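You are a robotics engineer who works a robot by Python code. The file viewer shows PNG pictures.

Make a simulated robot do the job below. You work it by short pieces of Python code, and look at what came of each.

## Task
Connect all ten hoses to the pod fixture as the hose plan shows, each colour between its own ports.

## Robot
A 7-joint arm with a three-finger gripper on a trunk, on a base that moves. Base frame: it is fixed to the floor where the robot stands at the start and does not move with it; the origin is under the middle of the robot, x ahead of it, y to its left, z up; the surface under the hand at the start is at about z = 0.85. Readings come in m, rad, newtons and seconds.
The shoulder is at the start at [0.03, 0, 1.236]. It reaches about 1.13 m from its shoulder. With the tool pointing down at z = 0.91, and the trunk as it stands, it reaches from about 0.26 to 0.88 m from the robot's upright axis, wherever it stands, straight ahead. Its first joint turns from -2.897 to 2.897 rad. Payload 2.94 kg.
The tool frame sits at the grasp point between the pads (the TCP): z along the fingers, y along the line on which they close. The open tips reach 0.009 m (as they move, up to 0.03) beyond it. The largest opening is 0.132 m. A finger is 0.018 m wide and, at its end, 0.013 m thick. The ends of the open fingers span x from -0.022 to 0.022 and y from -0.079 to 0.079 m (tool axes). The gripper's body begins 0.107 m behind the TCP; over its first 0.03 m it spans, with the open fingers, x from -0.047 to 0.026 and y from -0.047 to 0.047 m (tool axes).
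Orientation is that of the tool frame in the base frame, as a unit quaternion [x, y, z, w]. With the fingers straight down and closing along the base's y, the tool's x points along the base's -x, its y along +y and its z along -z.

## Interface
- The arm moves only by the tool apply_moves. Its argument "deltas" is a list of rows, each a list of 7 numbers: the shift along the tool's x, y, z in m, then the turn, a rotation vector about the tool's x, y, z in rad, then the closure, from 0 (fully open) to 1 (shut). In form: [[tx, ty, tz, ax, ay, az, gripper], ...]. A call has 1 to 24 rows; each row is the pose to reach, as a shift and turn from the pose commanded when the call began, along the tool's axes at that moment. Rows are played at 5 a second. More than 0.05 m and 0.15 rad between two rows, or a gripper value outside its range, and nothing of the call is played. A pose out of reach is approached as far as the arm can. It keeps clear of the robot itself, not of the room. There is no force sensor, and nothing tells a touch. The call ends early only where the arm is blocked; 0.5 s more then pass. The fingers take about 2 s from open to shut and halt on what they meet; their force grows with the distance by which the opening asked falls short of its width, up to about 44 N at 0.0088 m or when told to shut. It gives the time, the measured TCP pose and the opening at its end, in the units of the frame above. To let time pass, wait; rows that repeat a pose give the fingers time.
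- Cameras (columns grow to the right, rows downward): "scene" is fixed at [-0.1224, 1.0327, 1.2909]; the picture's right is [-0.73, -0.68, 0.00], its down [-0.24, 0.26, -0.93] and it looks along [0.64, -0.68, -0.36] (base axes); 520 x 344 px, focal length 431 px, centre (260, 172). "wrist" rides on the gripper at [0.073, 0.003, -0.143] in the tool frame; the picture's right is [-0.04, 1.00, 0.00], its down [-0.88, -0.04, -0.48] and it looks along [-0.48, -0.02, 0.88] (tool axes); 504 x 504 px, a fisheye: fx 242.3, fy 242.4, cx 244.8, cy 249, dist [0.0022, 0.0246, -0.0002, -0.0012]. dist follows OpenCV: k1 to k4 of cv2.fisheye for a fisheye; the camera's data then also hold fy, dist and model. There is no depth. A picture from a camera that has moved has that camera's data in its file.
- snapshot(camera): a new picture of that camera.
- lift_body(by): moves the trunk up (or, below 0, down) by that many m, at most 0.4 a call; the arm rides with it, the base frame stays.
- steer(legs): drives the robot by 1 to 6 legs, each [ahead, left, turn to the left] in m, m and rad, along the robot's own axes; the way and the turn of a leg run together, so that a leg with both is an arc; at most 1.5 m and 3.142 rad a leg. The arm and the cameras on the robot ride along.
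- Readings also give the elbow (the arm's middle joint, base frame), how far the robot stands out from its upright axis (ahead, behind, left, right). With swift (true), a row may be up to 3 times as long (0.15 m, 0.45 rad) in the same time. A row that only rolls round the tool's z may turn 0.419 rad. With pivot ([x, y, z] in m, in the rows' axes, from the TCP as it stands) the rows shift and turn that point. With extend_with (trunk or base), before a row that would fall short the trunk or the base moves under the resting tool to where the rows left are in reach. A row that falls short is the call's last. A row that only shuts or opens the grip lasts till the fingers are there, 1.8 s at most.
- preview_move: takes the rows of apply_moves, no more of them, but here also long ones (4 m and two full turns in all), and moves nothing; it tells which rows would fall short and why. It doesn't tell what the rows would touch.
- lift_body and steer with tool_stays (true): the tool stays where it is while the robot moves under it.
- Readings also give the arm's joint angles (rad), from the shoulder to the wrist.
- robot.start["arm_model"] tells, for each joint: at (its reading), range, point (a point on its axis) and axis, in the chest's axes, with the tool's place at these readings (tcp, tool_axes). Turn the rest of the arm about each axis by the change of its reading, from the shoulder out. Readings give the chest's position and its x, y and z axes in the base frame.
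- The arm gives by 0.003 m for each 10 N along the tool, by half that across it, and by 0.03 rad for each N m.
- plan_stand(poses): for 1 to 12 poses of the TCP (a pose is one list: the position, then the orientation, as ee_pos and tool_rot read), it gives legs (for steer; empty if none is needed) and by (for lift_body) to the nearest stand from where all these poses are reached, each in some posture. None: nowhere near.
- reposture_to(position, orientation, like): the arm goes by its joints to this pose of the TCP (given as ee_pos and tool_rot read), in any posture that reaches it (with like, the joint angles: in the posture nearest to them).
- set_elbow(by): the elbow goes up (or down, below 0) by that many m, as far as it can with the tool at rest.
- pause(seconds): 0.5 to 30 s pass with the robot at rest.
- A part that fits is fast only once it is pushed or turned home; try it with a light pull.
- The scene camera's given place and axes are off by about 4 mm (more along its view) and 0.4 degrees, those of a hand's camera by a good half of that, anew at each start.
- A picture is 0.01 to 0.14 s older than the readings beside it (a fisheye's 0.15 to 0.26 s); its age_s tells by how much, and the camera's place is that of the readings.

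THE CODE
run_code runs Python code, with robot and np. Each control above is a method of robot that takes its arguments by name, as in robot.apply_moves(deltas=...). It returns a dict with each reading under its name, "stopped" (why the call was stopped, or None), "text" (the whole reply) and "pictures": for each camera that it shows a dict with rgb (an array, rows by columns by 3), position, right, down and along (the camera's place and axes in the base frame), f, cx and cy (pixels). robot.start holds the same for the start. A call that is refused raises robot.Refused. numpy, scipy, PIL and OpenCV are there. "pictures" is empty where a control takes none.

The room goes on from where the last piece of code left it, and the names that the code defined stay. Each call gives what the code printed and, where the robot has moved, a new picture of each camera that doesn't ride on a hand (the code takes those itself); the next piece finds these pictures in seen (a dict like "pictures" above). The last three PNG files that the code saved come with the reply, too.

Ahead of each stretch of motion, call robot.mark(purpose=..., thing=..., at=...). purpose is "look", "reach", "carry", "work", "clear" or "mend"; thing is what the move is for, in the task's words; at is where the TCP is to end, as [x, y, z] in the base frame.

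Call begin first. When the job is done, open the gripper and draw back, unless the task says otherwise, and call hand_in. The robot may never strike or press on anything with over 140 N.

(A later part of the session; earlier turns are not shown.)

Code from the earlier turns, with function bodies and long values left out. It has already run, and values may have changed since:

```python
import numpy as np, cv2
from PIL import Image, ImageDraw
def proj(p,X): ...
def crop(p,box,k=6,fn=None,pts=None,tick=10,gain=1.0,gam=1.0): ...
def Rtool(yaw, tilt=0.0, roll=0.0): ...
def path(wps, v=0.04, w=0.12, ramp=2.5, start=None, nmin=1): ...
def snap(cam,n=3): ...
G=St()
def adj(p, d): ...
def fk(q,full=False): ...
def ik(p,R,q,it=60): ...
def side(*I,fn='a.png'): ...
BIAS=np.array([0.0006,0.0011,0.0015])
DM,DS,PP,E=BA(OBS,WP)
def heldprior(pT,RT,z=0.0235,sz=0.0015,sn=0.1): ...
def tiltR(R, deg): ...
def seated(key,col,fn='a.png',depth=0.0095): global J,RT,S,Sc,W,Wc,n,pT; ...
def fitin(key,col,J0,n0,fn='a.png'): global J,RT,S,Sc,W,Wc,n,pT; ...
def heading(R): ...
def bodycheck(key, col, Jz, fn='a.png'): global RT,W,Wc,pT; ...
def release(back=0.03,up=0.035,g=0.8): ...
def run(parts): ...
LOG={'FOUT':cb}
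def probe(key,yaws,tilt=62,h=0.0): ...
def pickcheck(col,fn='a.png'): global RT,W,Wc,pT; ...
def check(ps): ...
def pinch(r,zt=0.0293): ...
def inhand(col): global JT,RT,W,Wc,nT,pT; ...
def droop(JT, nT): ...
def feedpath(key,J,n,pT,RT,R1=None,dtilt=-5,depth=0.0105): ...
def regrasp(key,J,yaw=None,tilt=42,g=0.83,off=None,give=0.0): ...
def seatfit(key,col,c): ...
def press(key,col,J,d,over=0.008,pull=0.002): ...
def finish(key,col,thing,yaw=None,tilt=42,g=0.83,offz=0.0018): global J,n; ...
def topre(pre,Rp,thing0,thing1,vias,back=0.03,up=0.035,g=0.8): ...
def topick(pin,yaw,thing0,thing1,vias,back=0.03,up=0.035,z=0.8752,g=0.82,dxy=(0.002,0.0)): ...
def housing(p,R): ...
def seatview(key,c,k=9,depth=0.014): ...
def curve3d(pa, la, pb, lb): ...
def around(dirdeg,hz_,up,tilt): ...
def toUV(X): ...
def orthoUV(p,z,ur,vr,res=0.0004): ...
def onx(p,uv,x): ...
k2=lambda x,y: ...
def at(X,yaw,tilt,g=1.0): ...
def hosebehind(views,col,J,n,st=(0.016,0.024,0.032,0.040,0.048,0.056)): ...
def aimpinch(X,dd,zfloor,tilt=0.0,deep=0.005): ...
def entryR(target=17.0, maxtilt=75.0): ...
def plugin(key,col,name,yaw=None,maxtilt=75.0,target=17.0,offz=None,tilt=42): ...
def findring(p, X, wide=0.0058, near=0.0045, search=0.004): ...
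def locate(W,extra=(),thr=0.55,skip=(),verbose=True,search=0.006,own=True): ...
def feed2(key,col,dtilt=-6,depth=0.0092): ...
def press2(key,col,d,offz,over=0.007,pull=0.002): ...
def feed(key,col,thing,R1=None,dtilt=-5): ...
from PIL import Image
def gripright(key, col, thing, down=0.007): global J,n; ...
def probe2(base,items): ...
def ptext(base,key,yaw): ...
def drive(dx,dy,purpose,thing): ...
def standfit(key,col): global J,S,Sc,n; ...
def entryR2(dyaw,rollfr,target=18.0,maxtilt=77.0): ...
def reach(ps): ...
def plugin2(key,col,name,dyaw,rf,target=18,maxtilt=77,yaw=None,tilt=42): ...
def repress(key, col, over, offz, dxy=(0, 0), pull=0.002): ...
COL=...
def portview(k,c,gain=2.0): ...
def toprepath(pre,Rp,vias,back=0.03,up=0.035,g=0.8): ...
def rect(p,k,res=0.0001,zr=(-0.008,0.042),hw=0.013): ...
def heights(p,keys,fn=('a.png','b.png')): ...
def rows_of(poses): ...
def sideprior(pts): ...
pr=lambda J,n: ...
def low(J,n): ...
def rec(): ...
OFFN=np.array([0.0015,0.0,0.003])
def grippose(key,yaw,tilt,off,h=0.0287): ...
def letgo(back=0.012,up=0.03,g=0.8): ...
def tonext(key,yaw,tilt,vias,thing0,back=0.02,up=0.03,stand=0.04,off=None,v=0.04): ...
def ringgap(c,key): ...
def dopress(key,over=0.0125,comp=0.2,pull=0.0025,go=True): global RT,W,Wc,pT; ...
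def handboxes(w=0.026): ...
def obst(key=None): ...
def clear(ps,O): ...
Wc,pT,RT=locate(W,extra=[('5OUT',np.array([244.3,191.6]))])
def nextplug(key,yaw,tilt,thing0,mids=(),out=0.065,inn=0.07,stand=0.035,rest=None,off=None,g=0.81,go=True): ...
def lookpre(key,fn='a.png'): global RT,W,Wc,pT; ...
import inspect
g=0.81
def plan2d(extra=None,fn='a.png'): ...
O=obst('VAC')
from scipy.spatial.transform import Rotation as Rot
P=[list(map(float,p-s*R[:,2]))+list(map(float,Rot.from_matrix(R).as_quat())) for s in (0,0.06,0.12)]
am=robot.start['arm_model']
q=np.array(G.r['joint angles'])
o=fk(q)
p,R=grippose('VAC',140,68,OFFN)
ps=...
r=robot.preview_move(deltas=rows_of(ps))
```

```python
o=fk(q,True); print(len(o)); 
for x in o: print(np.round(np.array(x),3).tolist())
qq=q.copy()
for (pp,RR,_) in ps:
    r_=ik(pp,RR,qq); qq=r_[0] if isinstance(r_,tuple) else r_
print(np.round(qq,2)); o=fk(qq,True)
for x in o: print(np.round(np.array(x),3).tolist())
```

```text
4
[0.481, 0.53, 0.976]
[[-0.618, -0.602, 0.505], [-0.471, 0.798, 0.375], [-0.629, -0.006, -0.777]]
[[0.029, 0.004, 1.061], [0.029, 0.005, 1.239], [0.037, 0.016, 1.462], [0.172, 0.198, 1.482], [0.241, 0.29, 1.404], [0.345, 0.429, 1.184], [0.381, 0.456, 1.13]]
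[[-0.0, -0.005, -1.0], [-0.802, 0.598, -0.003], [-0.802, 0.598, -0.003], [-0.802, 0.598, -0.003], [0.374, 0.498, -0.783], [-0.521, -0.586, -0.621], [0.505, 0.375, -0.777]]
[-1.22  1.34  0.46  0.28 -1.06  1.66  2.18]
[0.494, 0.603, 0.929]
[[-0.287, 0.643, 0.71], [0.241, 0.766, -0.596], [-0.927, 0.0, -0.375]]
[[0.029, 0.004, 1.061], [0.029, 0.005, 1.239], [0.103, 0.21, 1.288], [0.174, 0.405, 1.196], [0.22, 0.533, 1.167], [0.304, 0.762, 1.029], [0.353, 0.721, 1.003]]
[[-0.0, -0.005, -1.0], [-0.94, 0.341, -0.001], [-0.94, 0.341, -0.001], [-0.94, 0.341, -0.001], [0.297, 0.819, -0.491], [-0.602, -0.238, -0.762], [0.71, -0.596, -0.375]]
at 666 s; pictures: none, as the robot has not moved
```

```python
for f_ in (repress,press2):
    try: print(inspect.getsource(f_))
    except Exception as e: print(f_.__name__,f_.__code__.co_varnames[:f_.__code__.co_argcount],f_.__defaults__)
print(BIAS,(G.p-G.cp)*1000)
def route(key,yaw,tilt,wps,stand=0.035,inn=0.07,go=False,g=0.81,thing0=None,k=0,v=0.033,w=0.13):
    p,R=grippose(key,yaw,tilt,OFFN); pre=p-stand*R[:,2]
    W_=[(q,Q,g) for q,Q in wps]+[(p-inn*R[:,2],R,g)]
    p1=path(W_+[(pre,R,g)],v=v,w=w,ramp=1.8); dense=path(W_+[(p,R,g)],v=0.008,w=0.04,ramp=1)
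    O=obst(key); cs=[clear([(q+OFFN,Q)],O) for q,Q,_ in dense]
    print(len(p1),' '.join('%d%s'%(c[0]*1000,'%s/%d'%(c[1],c[2]) if c[0]<0.004 else '') for c in cs))
    if not reach(p1+[(p,R,g)]): print('not in reach'); return False
    if go: return run(([(('clear',thing0),p1[:k])] if k else [])+[(('reach','%s plug in %s'%(COL[key],key)),p1[k:])])
p,R=grippose('VAC',140,68,OFFN)
wV=[(G.cp-0.09*G.cR[:,2]+[0,0,0.01],G.cR),(np.array([0.415,0.53,1.11]),Rtool(200,44)),(np.array([0.395,0.63,1.11]),Rtool(165,56)),(p-0.135*R[:,2]+[0,0,0.06],Rtool(143,66))]
route('VAC',140,68,wV,inn=0.09)
```

```text
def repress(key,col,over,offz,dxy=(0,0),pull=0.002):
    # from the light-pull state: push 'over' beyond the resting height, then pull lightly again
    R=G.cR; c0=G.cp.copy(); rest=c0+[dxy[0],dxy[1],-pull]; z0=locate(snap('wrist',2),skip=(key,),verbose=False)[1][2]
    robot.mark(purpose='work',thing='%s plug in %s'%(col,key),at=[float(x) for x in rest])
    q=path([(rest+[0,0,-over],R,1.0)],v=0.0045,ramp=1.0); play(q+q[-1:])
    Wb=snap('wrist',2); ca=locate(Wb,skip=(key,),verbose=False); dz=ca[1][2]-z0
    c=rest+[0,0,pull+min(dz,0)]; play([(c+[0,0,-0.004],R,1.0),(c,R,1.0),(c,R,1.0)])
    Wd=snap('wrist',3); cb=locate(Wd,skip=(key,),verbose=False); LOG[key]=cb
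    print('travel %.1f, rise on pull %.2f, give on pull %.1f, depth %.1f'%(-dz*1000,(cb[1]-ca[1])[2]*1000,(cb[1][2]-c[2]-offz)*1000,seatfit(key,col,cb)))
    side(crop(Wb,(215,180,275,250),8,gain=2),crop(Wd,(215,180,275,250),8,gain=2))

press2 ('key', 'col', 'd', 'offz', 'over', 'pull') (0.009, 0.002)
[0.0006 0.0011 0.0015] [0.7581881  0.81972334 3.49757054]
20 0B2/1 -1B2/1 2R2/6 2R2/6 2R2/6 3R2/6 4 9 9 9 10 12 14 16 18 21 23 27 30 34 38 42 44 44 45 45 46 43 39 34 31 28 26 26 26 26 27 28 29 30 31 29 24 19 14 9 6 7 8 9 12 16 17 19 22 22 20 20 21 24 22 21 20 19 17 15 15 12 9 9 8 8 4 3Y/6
at 666 s; pictures: scene
```

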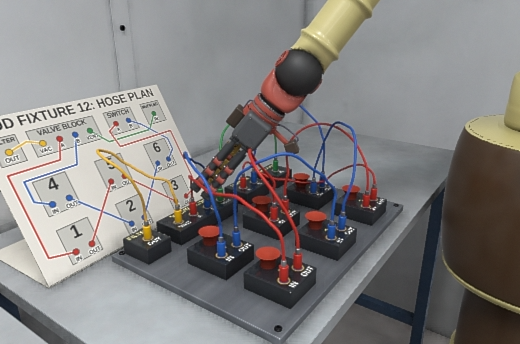

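```python
if route('VAC',140,68,wV,inn=0.09,go=True,thing0='red plug in VALVE A',k=3) is not False:
    lookpre('VAC')
```

```text
20 0B2/1 -1B2/1 2R2/6 2R2/6 2R2/6 3R2/6 4 9 9 9 10 12 14 16 18 21 23 27 30 34 38 42 44 44 45 45 46 43 39 34 31 28 26 26 26 26 27 28 29 30 31 29 24 19 14 9 6 7 8 9 12 16 17 19 22 22 20 20 21 24 22 21 20 19 17 15 15 12 9 9 8 8 4 3Y/6
t=667.3 p=[0.45   0.4999 1.0238] err(mm)=[ 0.2  1.2 -0.4] rot(deg)=[-0.25 -0.02  0.03] w=0.0254 q=[-0.95 -0.1   1.18  1.38 -1.44  0.19  1.67]
t=671.7 p=[0.4713 0.6254 0.9432] err(mm)=[ 1.5  0.7 -0.2] rot(deg)=[-0.38  0.01 -0.05] w=0.0254 q=[-1.26  1.42  0.16  0.54 -1.04  1.67  2.23]
locate [] shift [0. 0. 0.] rms 0.00
ring 0.00 true-cmd [2.  0.5 0.6]
at 672 s; pictures: scene, a.png
```

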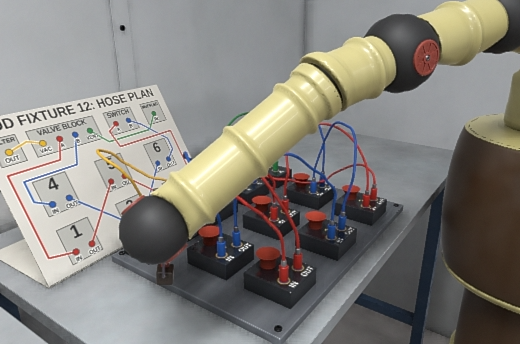

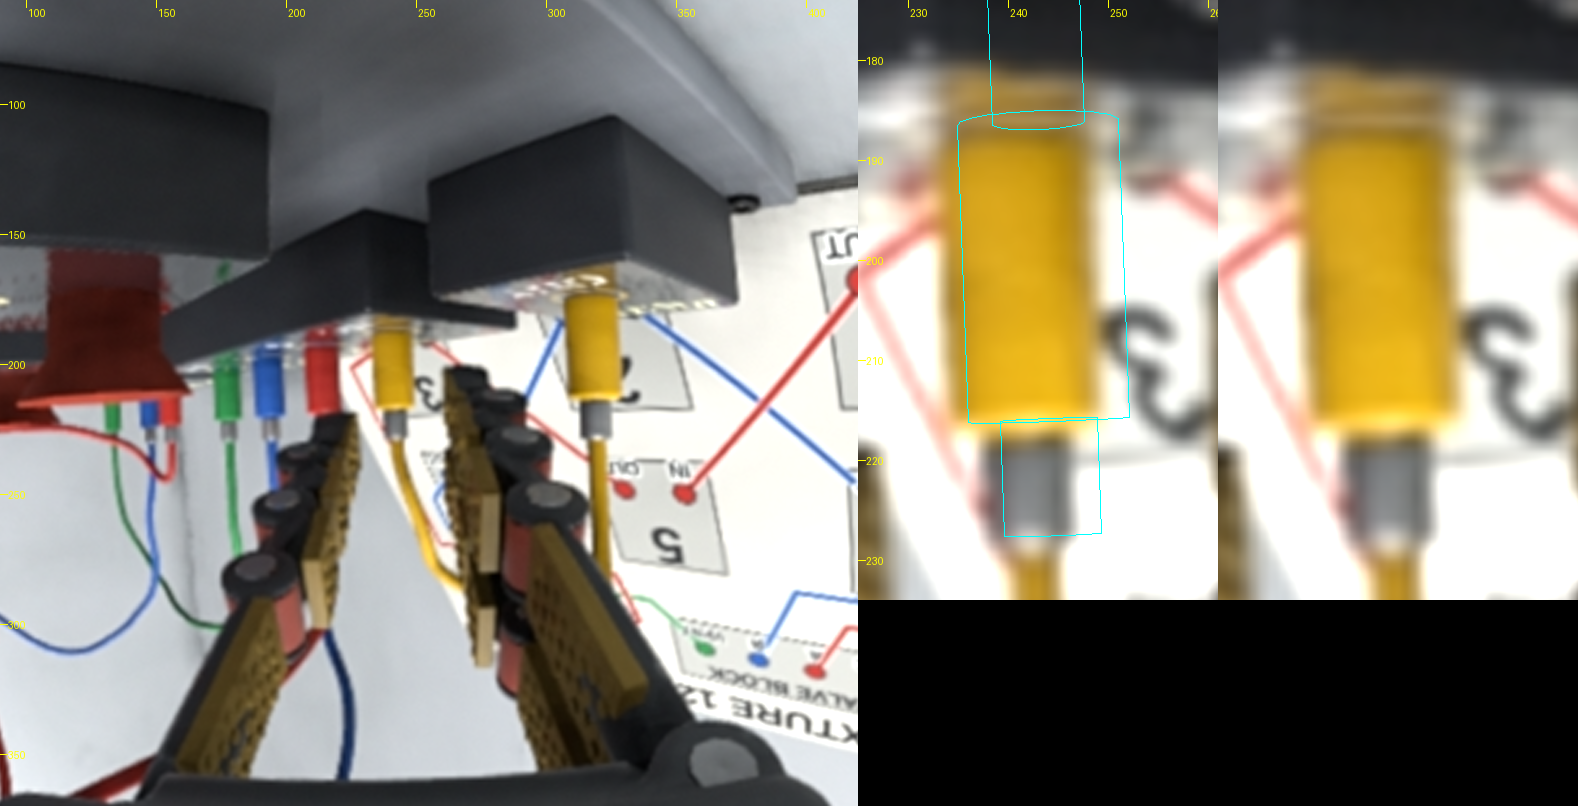

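```python
pT=pT+0.0018*G.cR[:,1]
dopress('VAC',over=0.0105,comp=0.17,pull=0.0014)
```

```text
t=673.5 p=[0.4937 0.6044 0.9329] err(mm)=[0.7 2.4 1.4] rot(deg)=[ 0.04 -0.14 -0.29] w=0.0136 q=[-1.23  1.37  0.22  0.6  -1.06  1.62  2.27]
t=674.6 p=[0.4937 0.6049 0.9324] err(mm)=[-0.4  3.9 11.4] rot(deg)=[-0.07 -0.71 -0.24] w=0.0136 q=[-1.22  1.41  0.19  0.56 -1.07  1.64  2.26]
t=675.3 p=[0.4941 0.6049 0.9317] err(mm)=[1.1 2.9 0.4] rot(deg)=[-0.2  -0.15 -0.15] w=0.0136 q=[-1.22  1.39  0.2   0.58 -1.06  1.63  2.26]
travel 1.5 (cam 2.6)
at 675 s; pictures: scene, a.png
```

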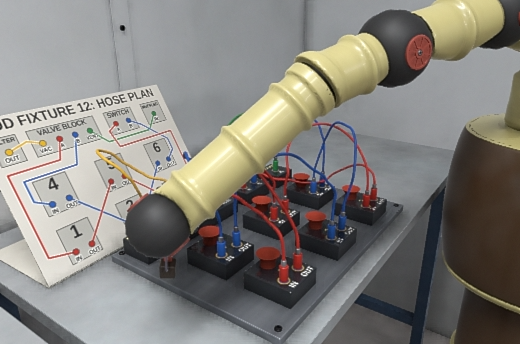

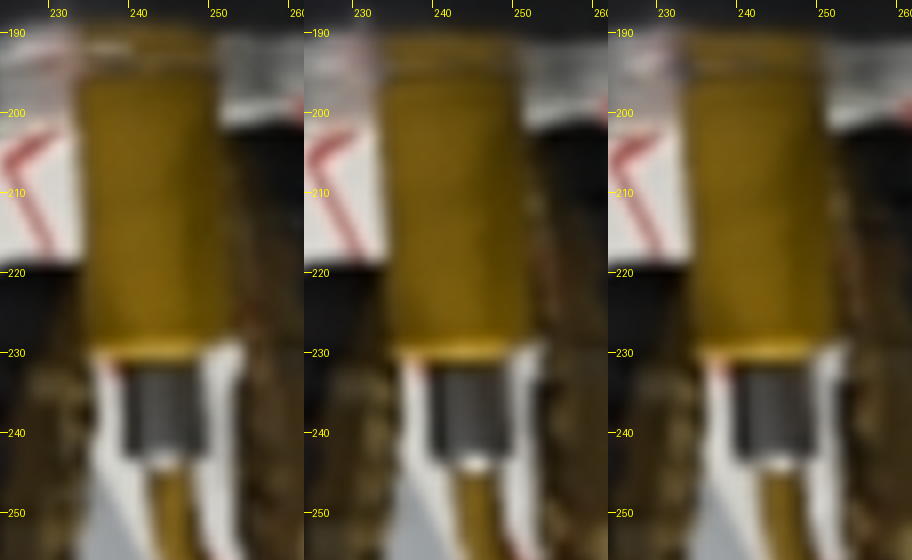

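```python
Wpre=Wc; Wn=snap('wrist',6); Wnow=adj(Wn,DM)
def cv(c,k,gain=1.3,h=52,sc=10):
    u=proj(c,PP[k]); return crop(c,(u[0]-18,u[1]-14,u[0]+18,u[1]+h),sc,gain=gain,tick=10)
side(cv(Wpre,'VAC'),cv(Wpre,'FOUT'),cv(Wnow,'VAC',2.0),cv(Wnow,'FOUT',h=60),fn='a.png')
Image.fromarray(Wn['rgb'].astype(np.uint8)).resize((1008,1008),Image.BICUBIC).save('b.png')
```

```text
at 675 s; pictures: a.png, b.png
```

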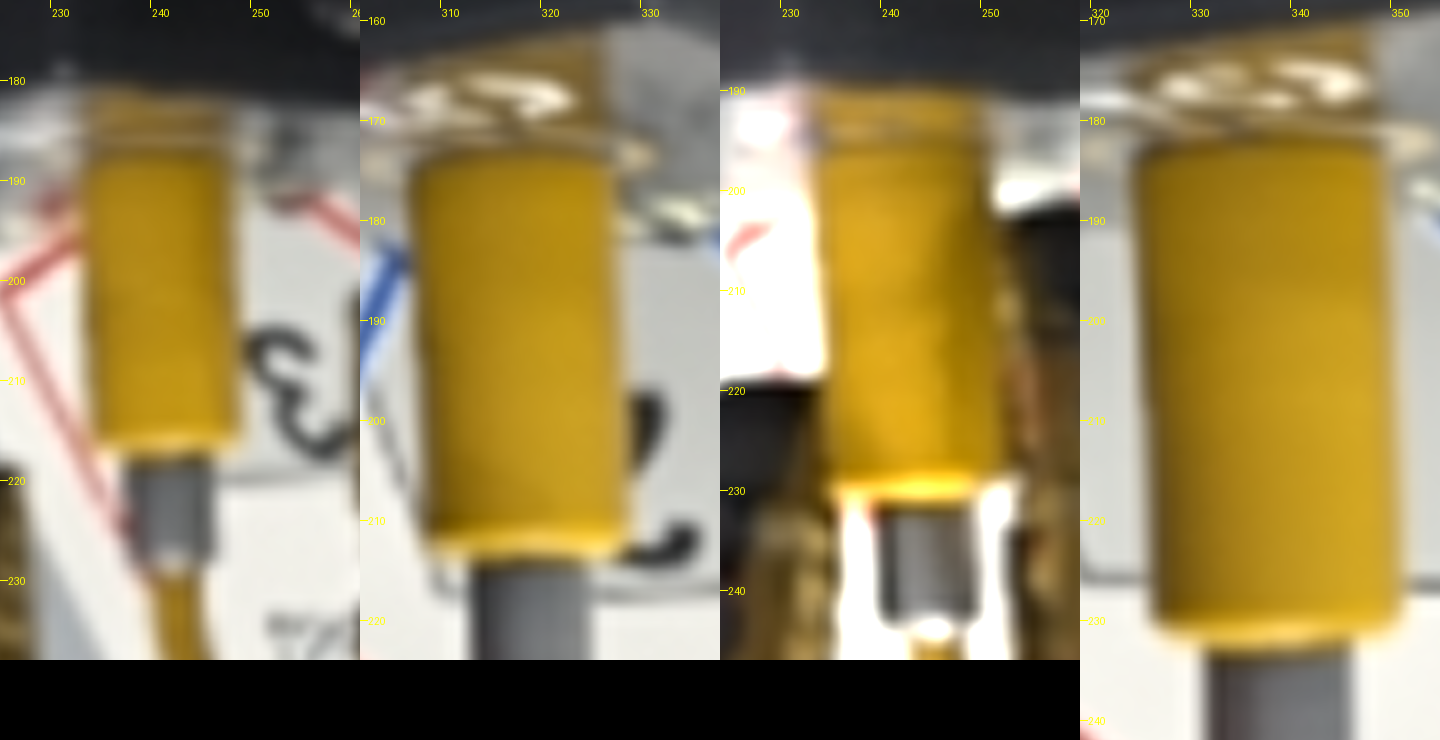

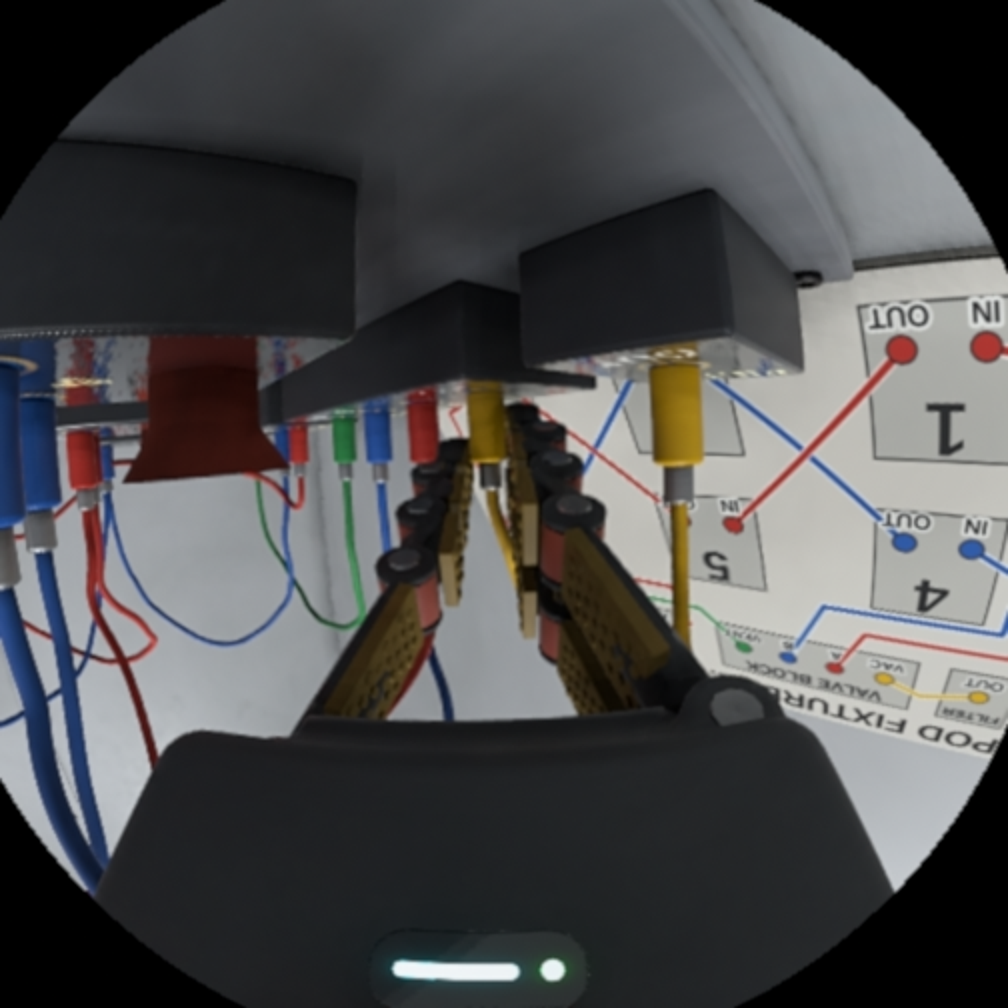

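```python
for key,opts in (('1IN',[(150,45),(160,40),(170,38),(180,38),(188,38)]),('1OUT',[(180,38),(190,38),(200,38)]),('2IN',[(175,38),(185,38),(195,38)])):
    O=obst(key)
    for yaw,tilt in opts:
        p,R=grippose(key,yaw,tilt,OFFN)
        cs=[clear([(p+OFFN-s*R[:,2],R)],O) for s in (0.1,0.065,0.05,0.035,0.02,0.01,0)]
        print(key,yaw,tilt,' '.join('%d%s/%d'%(c[0]*1000,c[1],c[2]) for c in cs))
m1=[(np.array([0.375,0.70,1.0]),Rtool(143,62)),(np.array([0.27,0.69,1.02]),Rtool(158,48))]
nextplug('1IN',180,38,'yellow plug in VAC',mids=m1,out=0.09,inn=0.07,go=False,rest=None)
```

```text
1IN 150 45 55R1/0 24R1/0 13R1/0 9R1/0 9R1/0 9R1/0 5plugs/1
1IN 160 40 51R1/0 20R1/0 11R1/0 9R1/0 9R1/0 9R1/0 2plugs/1
1IN 170 38 51R1/0 20R1/0 11R1/0 9R1/0 9R1/0 8plugs/1 4plugs/1
1IN 180 38 51R1/0 21R1/0 11R1/0 9R1/0 9R1/0 6plugs/1 5plugs/1
1IN 188 38 52R1/0 21R1/0 12R1/0 10R1/0 10R1/0 6plugs/1 5R2/3
1OUT 180 38 48R1/0 19R1/0 9R2/0 7R2/0 6R1/2 5R1/2 4R1/4
1OUT 190 38 50R2/0 20R2/0 10R2/0 7R2/0 7R2/0 5R1/2 5R1/2
1OUT 200 38 51R2/0 21R2/0 11R2/0 8R2/0 8R2/0 7plugs/0 4R1/2
2IN 175 38 31B1/0 17B1/0 14B1/0 10B1/1 9B1/1 7plugs/1 5plugs/1
2IN 185 38 33B1/0 17B1/0 13B1/0 10B1/1 9B1/1 6plugs/1 6plugs/1
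2IN 195 38 33B3/1 17B1/0 13B3/1 10B1/1 7B3/3 5plugs/1 5B3/3
16 5 5 5 5 5 9 15 18 19 20 20 22 24 26 28 29 31 34 35 35 35 35 33 29 27 26 26 29 32 37 42 47 46 46 45 44 42 39 35 31 27 24 21 19 18 18 20 21 23 25 27 26 25 23 18 13 10 10 10 9 7 5 5
preview would fall short: row 9, 11, 12, 13, 14, 15, 16, 17, 18, 19, 20 (row 9: the arm is stretched; short by 0.022 m and 0.035 rad; no clear posture reaches the last pose from here; it does with the base -0.071 m ahead and 0.071 to the left; it does with the tool turned by [0.0, 0.262, 0.0] rad about the base axes; with extend_with the robot looks for a place from which the rows are in reach)
at 675 s; pictures: scene
```

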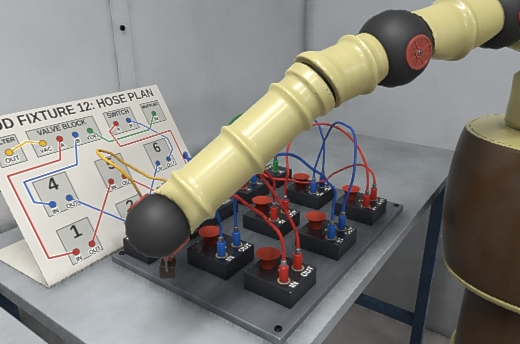

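```python
def ptxt(ps):
    idx=np.unique(np.round(np.linspace(0,len(ps)-1,min(24,len(ps)))).astype(int))
    return robot.preview_move(deltas=rows_of([ps[i] for i in idx]))['text']
m1=[(np.array([0.405,0.668,1.04]),Rtool(146,64)),(np.array([0.375,0.64,1.11]),Rtool(168,54))]
base=[(G.cp-0.085*G.cR[:,2],G.cR,g)]+[(a_,b_,g) for a_,b_ in m1]
for key,opts in (('1IN',[(170,30),(180,25),(180,30),(190,30),(190,38),(200,38),(200,30),(160,35)]),):
    for yaw,tilt in opts:
        p,R=grippose(key,yaw,tilt,OFFN)
        ps=path(base+[(np.array([0.25,0.615,1.10]),Rtool(yaw,tilt+4),g),(p-0.08*R[:,2],R,g),(p,R,g)],v=0.04,w=0.14,ramp=1)
        print(key,yaw,tilt,len(ps),ptxt(ps)[:260])
```

```text
1IN 170 30 17 would fall short: row 12, 13, 14, 15, 16, 17 (row 12: the arm would meet the robot's body; short by 0.027 m and 0.035 rad; no clear posture reaches the last pose from here; it does with the base 0.0 m ahead and 0.1 to the left; it does with the tool turned by 
1IN 180 25 17 would fall short: row 13, 14, 15 (row 13: the arm would meet the robot's body; short by 0.014 m and 0.0 rad; another posture of the arm reaches the last pose; with extend_with the robot looks for a place from which the rows are in reach)
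1IN 180 30 17 would fall short: row 12, 13, 14, 15, 16, 17 (row 12: the arm would meet the robot's body; short by 0.027 m and 0.035 rad; no clear posture reaches the last pose from here; it does with the base 0.0 m ahead and 0.1 to the left; it does with the tool turned by 
1IN 190 30 18 would fall short: row 13, 14, 15, 16, 17, 18 (row 13: the arm would meet the robot's body; short by 0.021 m and 0.017 rad; the last pose is in reach with the trunk moved by 0.1 m; with extend_with the robot looks for a place from which the rows are in reach)
1IN 190 38 18 would fall short: row 11, 12, 13, 14, 15, 16, 17, 18 (row 11: the arm would meet the robot's body; short by 0.011 m and 0.035 rad; no clear posture reaches the last pose from here; it does with the base -0.071 m ahead and 0.071 to the left; it does with the to
1IN 200 38 19 would fall short: row 12, 13, 14, 15, 16, 17, 18, 19 (row 12: the arm would meet the robot's body; short by 0.005 m and 0.017 rad; no clear posture reaches the last pose from here; it does with the base -0.071 m ahead and 0.071 to the left; it does with the to
1IN 200 30 19 would fall short: row 14, 15, 16, 17, 18 (row 14: the arm would meet the robot's body; short by 0.003 m and 0.0 rad; another posture of the arm reaches the last pose; with extend_with the robot looks for a place from which the rows are in reach)
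1IN 160 35 17 would fall short: row 11, 12, 13, 14, 15, 16, 17 (row 11: the arm would meet the robot's body; short by 0.016 m and 0.035 rad; no clear posture reaches the last pose from here; it does with the base -0.071 m ahead and 0.071 to the left; it does with the tool t
at 675 s; pictures: scene
```

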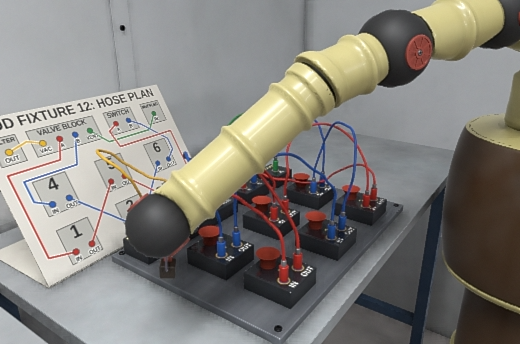

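```python
c0=G.cp+[0,0,-0.0008]; R0=G.cR; g=0.81
a=[(c0,R0,g)]*3
W_=[(c0-0.085*R0[:,2],R0,g),(np.array([0.405,0.668,1.04]),Rtool(146,64),g),(np.array([0.365,0.625,1.12]),Rtool(175,48),g)]
p1=path(W_,start=a[-1],v=0.033,w=0.13,ramp=1.8); dense=path(W_,start=a[-1],v=0.008,w=0.04,ramp=1)
dense+=[(W_[-1][0]+s*np.array([-0.13,0.0,0]),W_[-1][1],g) for s in np.linspace(0,1,10)]
O=obst('VAC'); cs=[clear([(q_+OFFN,Q)],O) for q_,Q,_ in dense]; print(len(p1),' '.join('%d%s'%(c[0]*1000,c[1] if c[0]<0.004 else '') for c in cs))
if check(a+p1) and min(c[0] for c in cs)>0:
    run([(('clear','yellow plug in VAC'),a+p1[:4])])
    Wside=snap('wrist',6)
    run([(('reach','red plug in 1IN'),p1[4:])])
    if G.ok: drive(-0.13,0.0,'reach','red plug in 1IN')
    Image.fromarray(Wside['rgb'].astype(np.uint8)).resize((1008,1008),Image.BICUBIC).save('b.png')
    Ws=adj(Wside,DM); side(*[cv(Ws,k,h=50) for k in ('VAC','FOUT','4IN','4OUT')],fn='a.png')
```

```text
12 5 6 7 7 8 11 16 17 18 21 20 19 19 17 13 12 12 10 10 6 3B2 2B2 0B2 -2B2 -2B2 -1B2 3B2 8 14 19 24 29 33 36 40 44 46 46 47 41 36 34 35 39 45 53 60
at 675 s; pictures: scene
```

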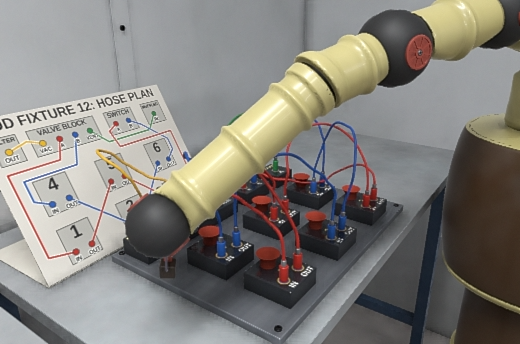

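```python
W_=[(c0-0.085*R0[:,2],R0,g),(np.array([0.408,0.682,1.04]),Rtool(145,64),g),(np.array([0.395,0.668,1.095]),Rtool(158,56),g),(np.array([0.365,0.625,1.125]),Rtool(175,48),g)]
p1=path(W_,start=a[-1],v=0.033,w=0.13,ramp=1.8); dense=path(W_,start=a[-1],v=0.008,w=0.04,ramp=1)
dense+=[(W_[-1][0]+s*np.array([-0.13,0.0,0]),W_[-1][1],g) for s in np.linspace(0,1,10)]
O=obst('VAC'); cs=[clear([(q_+OFFN,Q)],O) for q_,Q,_ in dense]; print(len(p1),' '.join('%d%s'%(c[0]*1000,c[1] if c[0]<0.004 else '') for c in cs))
if check(a+p1) and min(c[0] for c in cs)>0:
    run([(('clear','yellow plug in VAC'),a+p1[:4])])
    Wside=snap('wrist',6)
    run([(('reach','red plug in 1IN'),p1[4:])])
    if G.ok: drive(-0.13,0.0,'reach','red plug in 1IN')
    Image.fromarray(Wside['rgb'].astype(np.uint8)).resize((1008,1008),Image.BICUBIC).save('b.png')
    Ws=adj(Wside,DM); side(*[cv(Ws,k,h=50) for k in ('VAC','FOUT','4IN','4OUT')],fn='a.png')
```

```text
12 4 5 5 6 6 9 15 19 19 19 19 20 22 21 19 19 21 22 22 19 17 16 13 10 10 10 11 14 19 24 29 33 38 42 45 46 48 50 51 51 50 44 40 38 39 43 49 55 62
t=677.8 p=[0.4292 0.6621 0.9719] err(mm)=[ 2.   2.7 -0. ] rot(deg)=[-0.08  0.14 -0.26] w=0.0245 q=[-1.32  1.48  0.08  0.45 -1.01  1.76  2.15]
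t=680.3 p=[0.3667 0.6275 1.1274] err(mm)=[1.1 1.4 0.9] rot(deg)=[-0.21  0.17  0.13] w=0.0245 q=[-1.36  0.47  0.46  1.32 -1.01  1.05  2.06]
None [-0.1279 -0.0005 -0.001 ] err [ 2.9 -1.6  0.9]
at 682 s; pictures: scene, b.png, a.png
```

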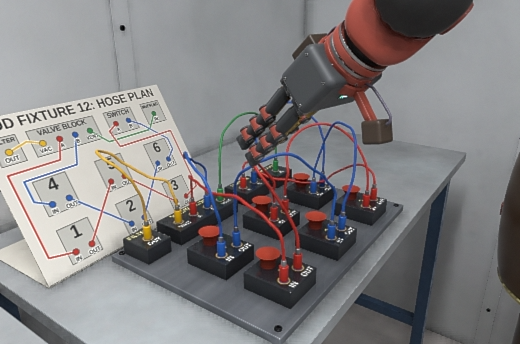

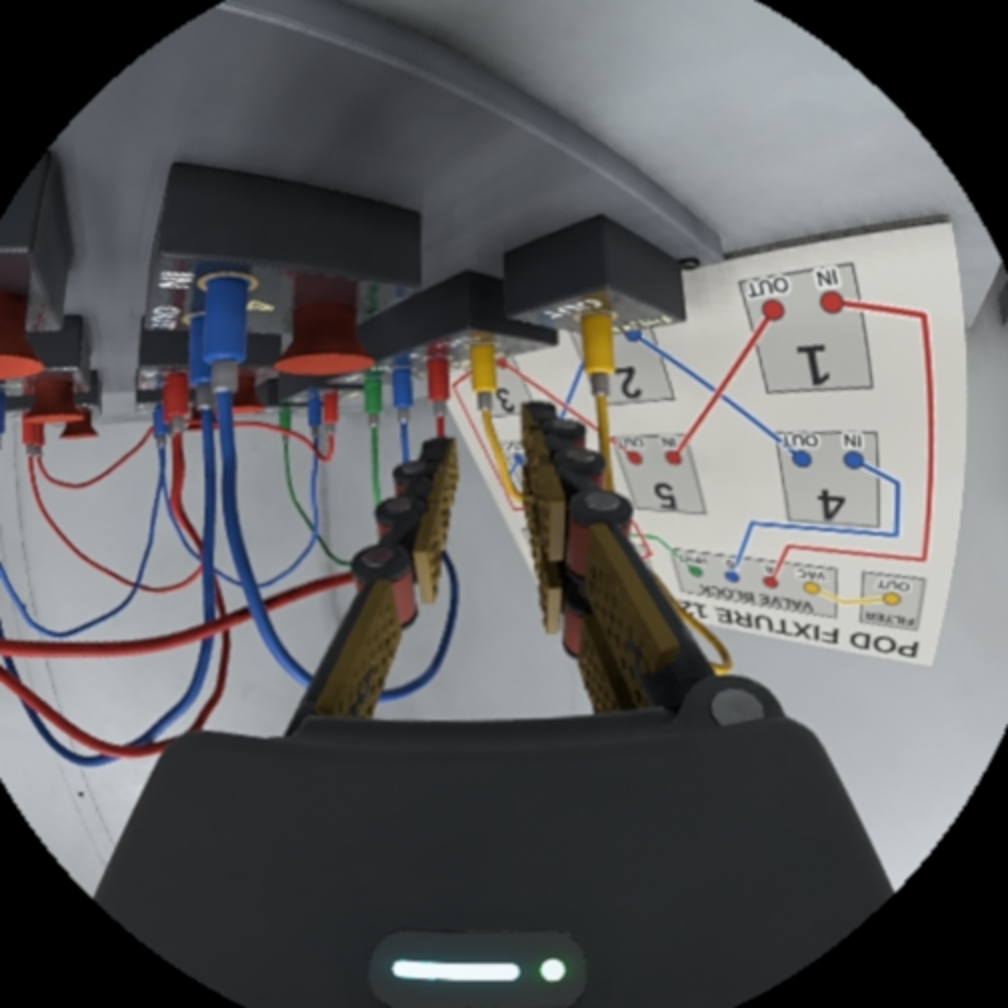

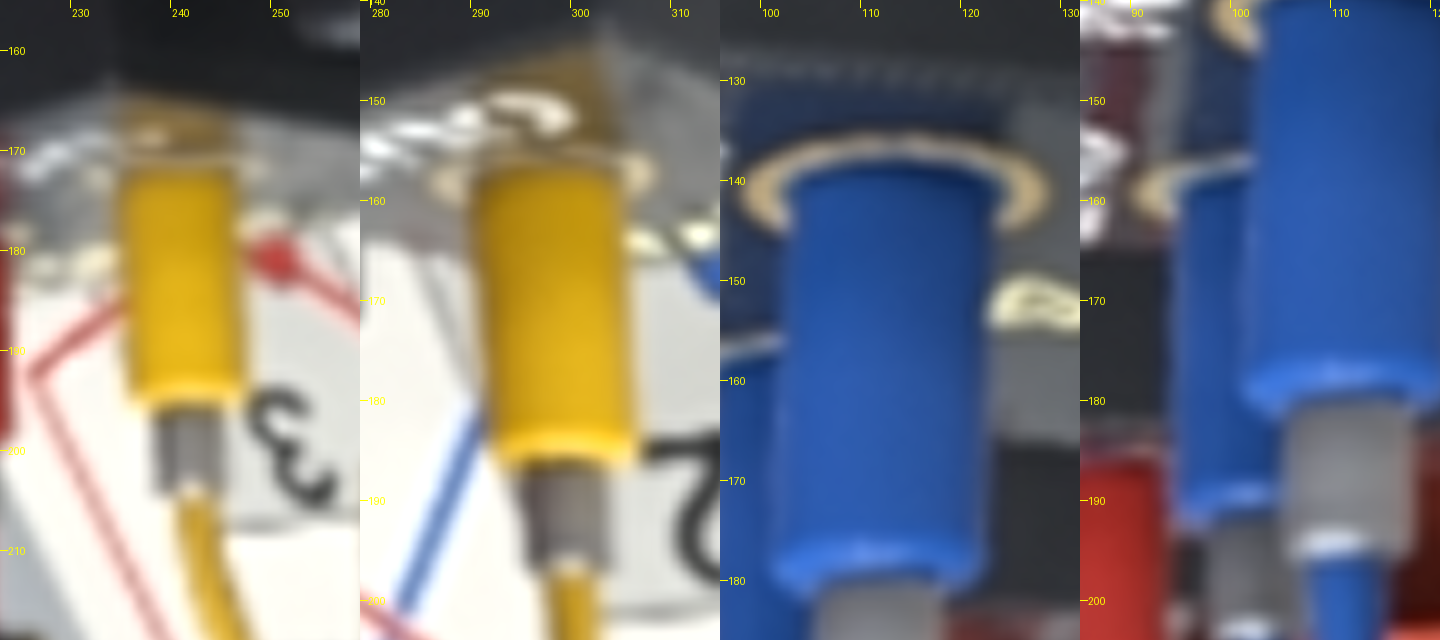

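```python
p,R=grippose('1IN',180,38,OFFN)
w1=[(np.array([0.195,0.61,1.06]),Rtool(179,42))]
if route('1IN',180,38,w1,inn=0.075,go=True) is not False:
    lookpre('1IN')
```

```text
8 59 58 57 57 57 57 55 54 53 52 50 49 48 47 46 42 38 35 31 28 24 20 15 12 10 10 10 7 5 5
t=683.9 p=[0.1996 0.5985 0.9669] err(mm)=[-1.2 -2.9  2.8] rot(deg)=[-0.18 -0.07 -0.18] w=0.0245 q=[-1.36  0.52  0.62  1.37 -1.03  0.78  2.18]
locate ['1IN'] shift [ 0.   0.8 -0. ] rms 0.05
ring 0.37 true-cmd [-0.3 -1.1  3.6]
at 684 s; pictures: scene, a.png
```

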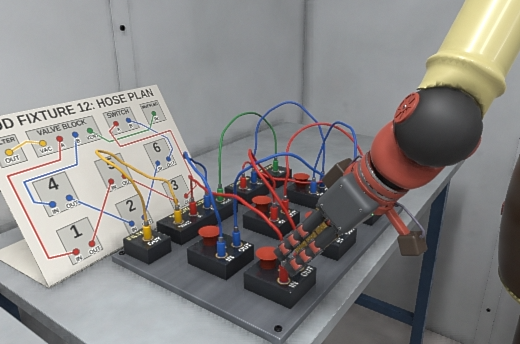

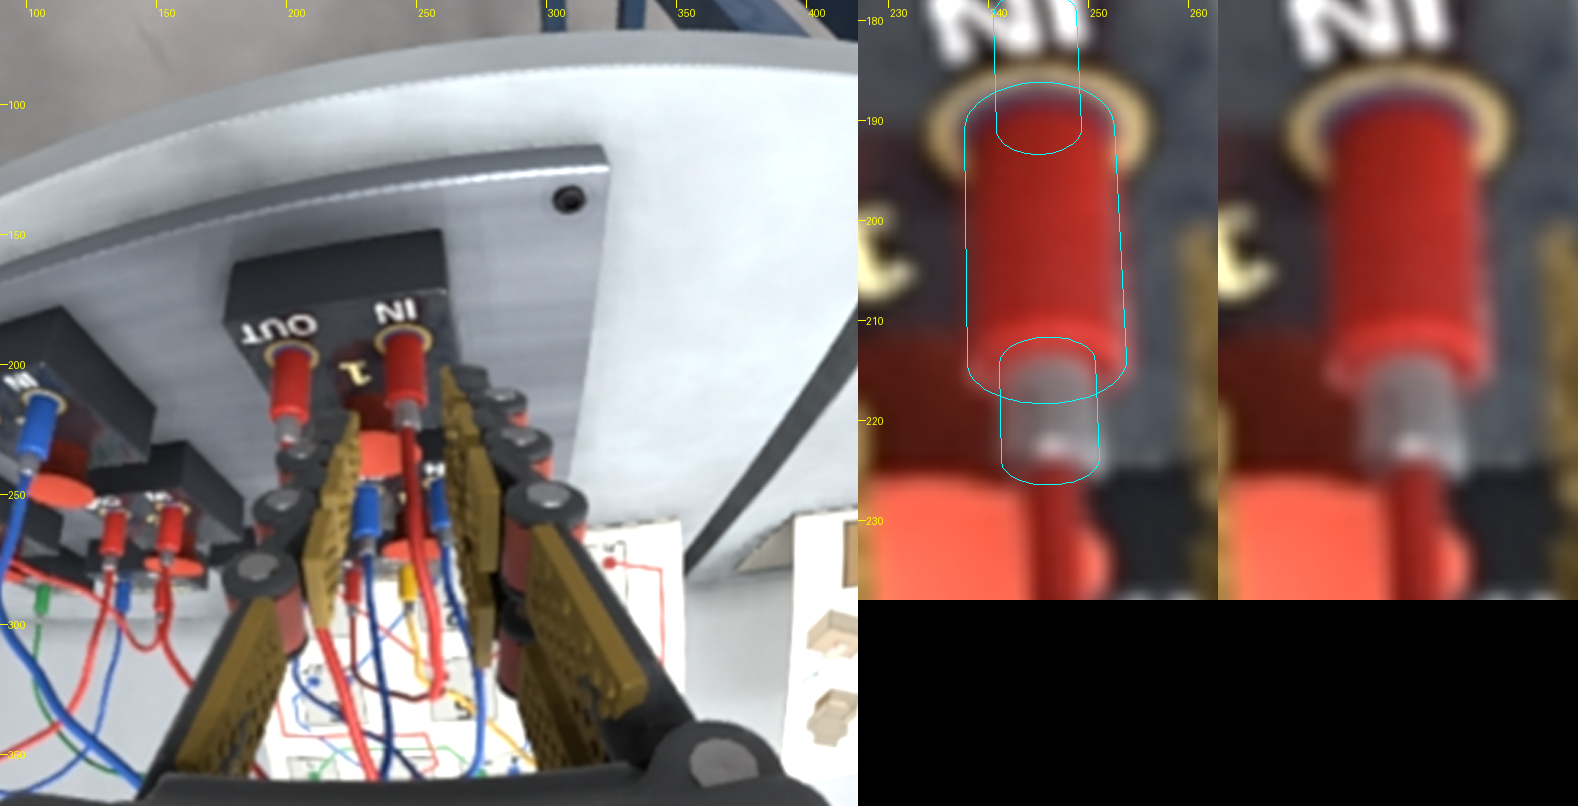

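```python
dopress('1IN',over=0.013,comp=0.17)
nextplug('1OUT',190,38,'red plug in 1IN',out=0.055,inn=0.055,go=False)
```

```text
t=686.7 p=[0.224  0.6016 0.9382] err(mm)=[-0.1 -0.9  2. ] rot(deg)=[-0.32  0.08 -0.11] w=0.0136 q=[-1.32  0.58  0.63  1.33 -1.07  0.75  2.19]
t=687.8 p=[0.2235 0.6018 0.9379] err(mm)=[-2.5 -0.7 14.7] rot(deg)=[-0.58 -0.43 -0.44] w=0.0136 q=[-1.32  0.6   0.62  1.3  -1.07  0.76  2.18]
t=688.5 p=[0.224  0.602  0.9381] err(mm)=[-0.1 -0.5 -0.6] rot(deg)=[-0.94  0.3  -0.44] w=0.0136 q=[-1.32  0.58  0.62  1.32 -1.06  0.76  2.17]
travel 0.0 (cam -0.5)
6 8 9 9 9 10 10 12 13 9 8 8 9 11 14 10 7 6 6 6 6 6 5
at 689 s; pictures: scene, a.png
```

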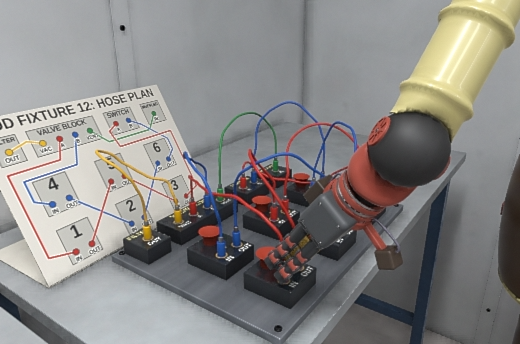

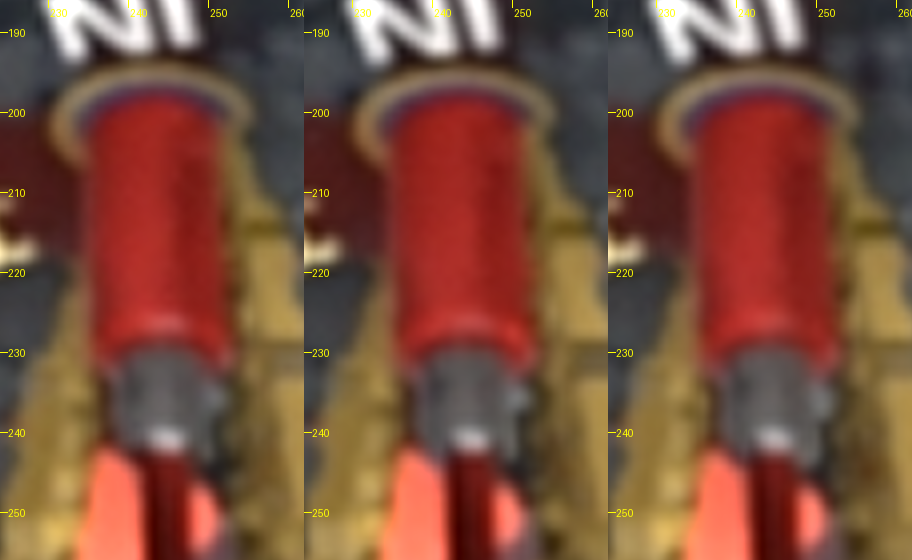

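```python
if nextplug('1OUT',190,38,'red plug in 1IN',out=0.055,inn=0.055,go=True) is not False:
    lookpre('1OUT')
```

```text
6 8 9 9 9 10 10 12 13 9 8 8 9 11 14 10 7 6 6 6 6 6 5
t=690.1 p=[0.2015 0.6022 0.965 ] err(mm)=[-1.  -0.3  1.6] rot(deg)=[-0.07  0.3   0.22] w=0.0250 q=[-1.35  0.52  0.62  1.36 -1.03  0.77  2.17]
t=691.4 p=[0.2044 0.554  0.9638] err(mm)=[-2.3 -0.5 -0.3] rot(deg)=[-0.13  0.39 -0.2 ] w=0.0250 q=[-1.31  0.35  0.75  1.51 -1.26  0.62  2.24]
locate ['1OUT'] shift [-0.6  0.3 -0.7] rms 0.05
ring 0.52 true-cmd [-1.   1.9  2.3]
at 691 s; pictures: scene, a.png
```

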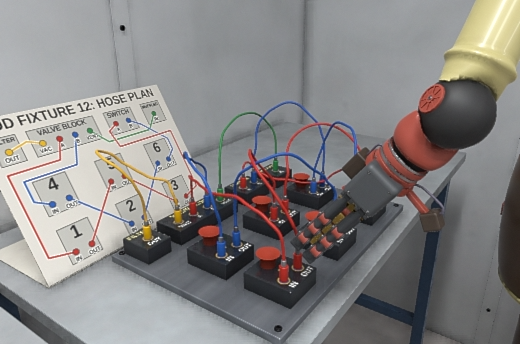

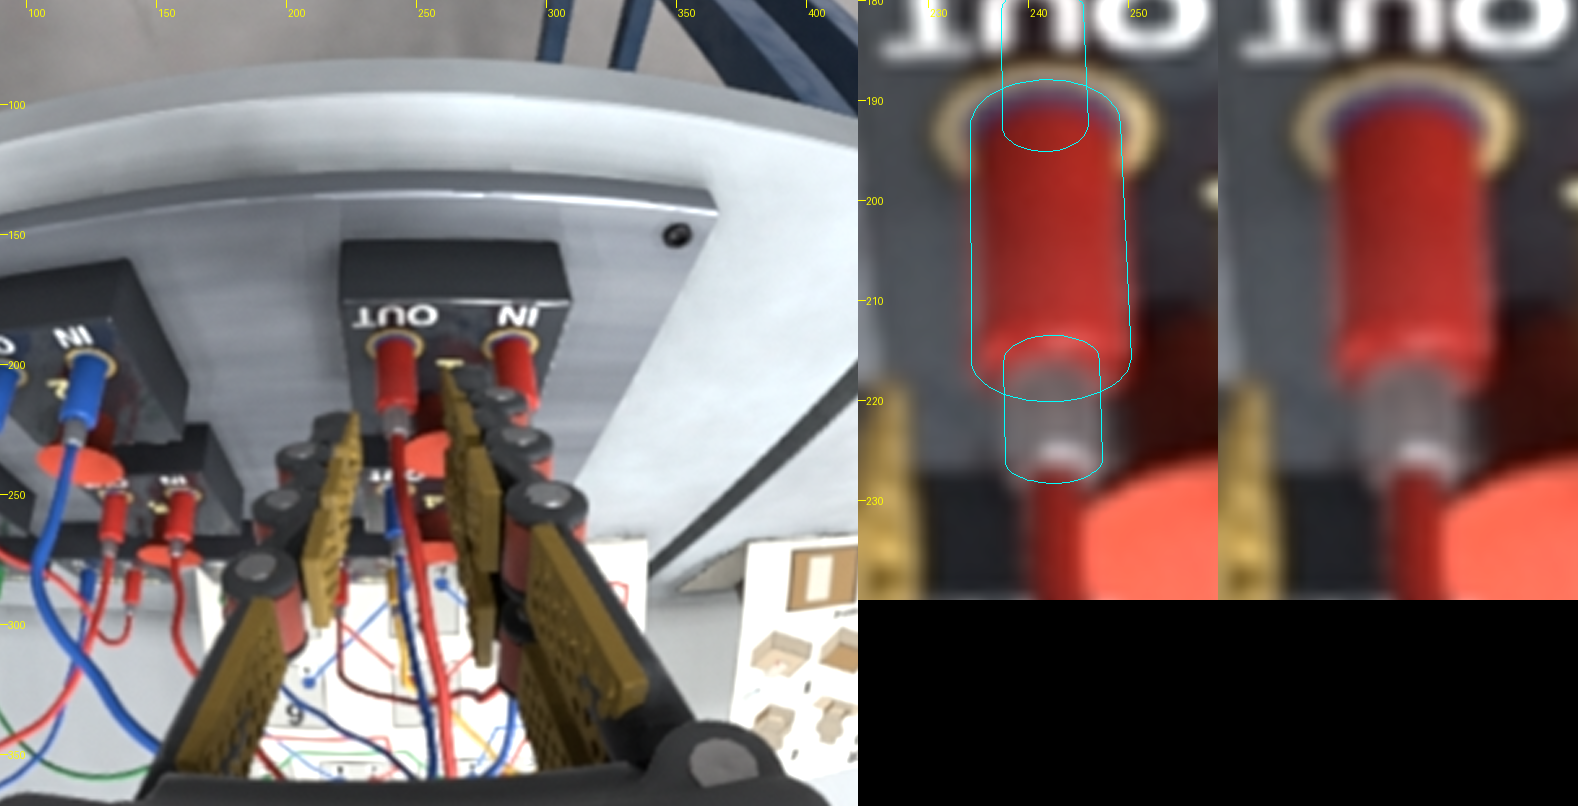

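```python
dopress('1OUT',over=0.013,comp=0.17)
nextplug('2IN',185,38,'red plug in 1OUT',mids=[(np.array([0.19,0.50,0.99]),Rtool(188,38))],out=0.06,inn=0.06,go=False)
```

```text
t=693.1 p=[0.2288 0.5564 0.9382] err(mm)=[-1.6  0.1  1.3] rot(deg)=[0.21 0.17 0.27] w=0.0142 q=[-1.27  0.4   0.76  1.47 -1.35  0.59  2.29]
t=694.2 p=[0.2293 0.5574 0.9372] err(mm)=[-3.   0.7 13.3] rot(deg)=[ 0.22 -0.31  0.02] w=0.0136 q=[-1.27  0.42  0.76  1.45 -1.35  0.6   2.29]
t=694.9 p=[0.2296 0.5578 0.9374] err(mm)=[-0.8  1.5 -1.1] rot(deg)=[0.   0.04 0.2 ] w=0.0136 q=[-1.27  0.41  0.76  1.46 -1.34  0.6   2.28]
travel 0.9 (cam 0.8)
8 6 7 7 7 7 8 9 13 15 18 20 23 27 33 39 37 32 29 26 26 24 22 15 13 12 11 10 9 6 5 6
at 695 s; pictures: scene, a.png
```

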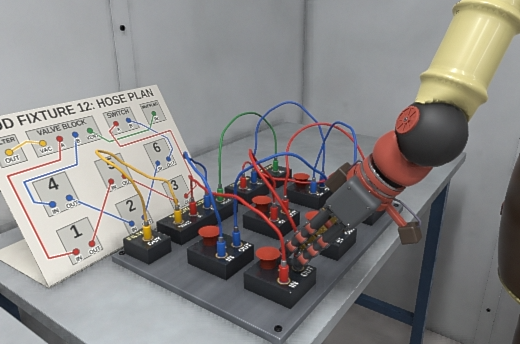

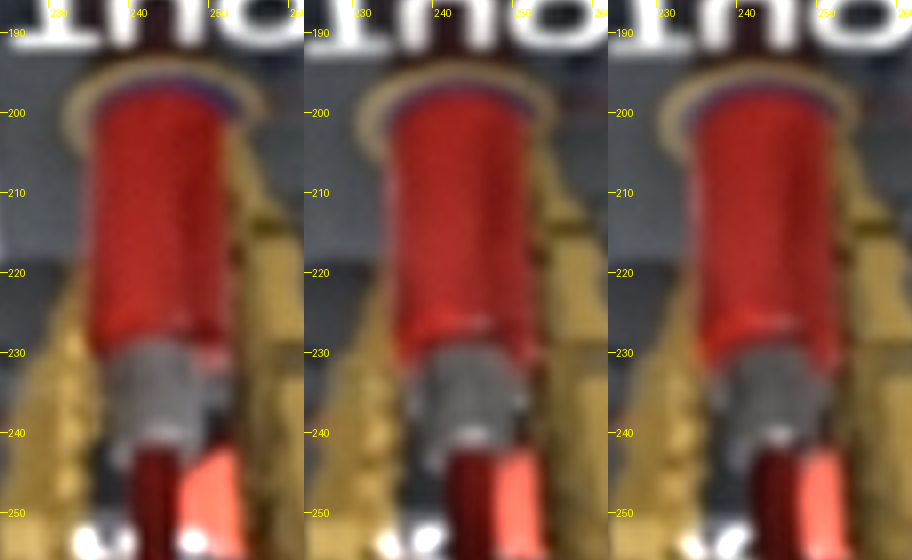

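```python
print(list(LOG))
def pv(k,c=None):
    c=LOG[k] if c is None else c; P=c[0]; u=proj(P,PP[k]); a=P['rgb'].astype(np.float32); kk=9; x0,y0=u[0]-15,u[1]-10
    uu,vv=np.meshgrid(x0+np.arange(30*kk)/kk,y0+np.arange(52*kk)/kk); im=cv2.remap(a,uu.astype(np.float32),vv.astype(np.float32),cv2.INTER_CUBIC)
    im=im*min(3.5,190/np.percentile(im[40:200].max(2),85)); I=Image.fromarray(np.clip(im,0,255).astype(np.uint8)); D=ImageDraw.Draw(I)
    D.text((4,450),'%s t%.0f'%(k,np.degrees(np.arccos(-c[2][2,2]))),fill=(255,255,0)); return I
A=[k for k in ('SA','SB','3IN','6IN','4IN','4OUT','FOUT') if k in LOG]
side(*[pv(k) for k in A],fn='a.png')
side(*[pv(k) for k in ('2OUT','6OUT','VB','2IN','VAC','MIN') if k in LOG],fn='b.png')
side(*[pv(k) for k in ('1IN','1OUT','3OUT','5OUT','5IN','VA') if k in LOG],fn='c.png')
```

```text
['FOUT', '2IN', '4OUT', '5IN', '1OUT', 'VA', '1IN', 'VB', '4IN', '6IN', '5OUT', '2OUT', '3IN', 'VENT', 'SA', 'SB', '6OUT', 'MIN', '3OUT', 'VAC']
at 695 s; pictures: a.png, b.png, c.png
```

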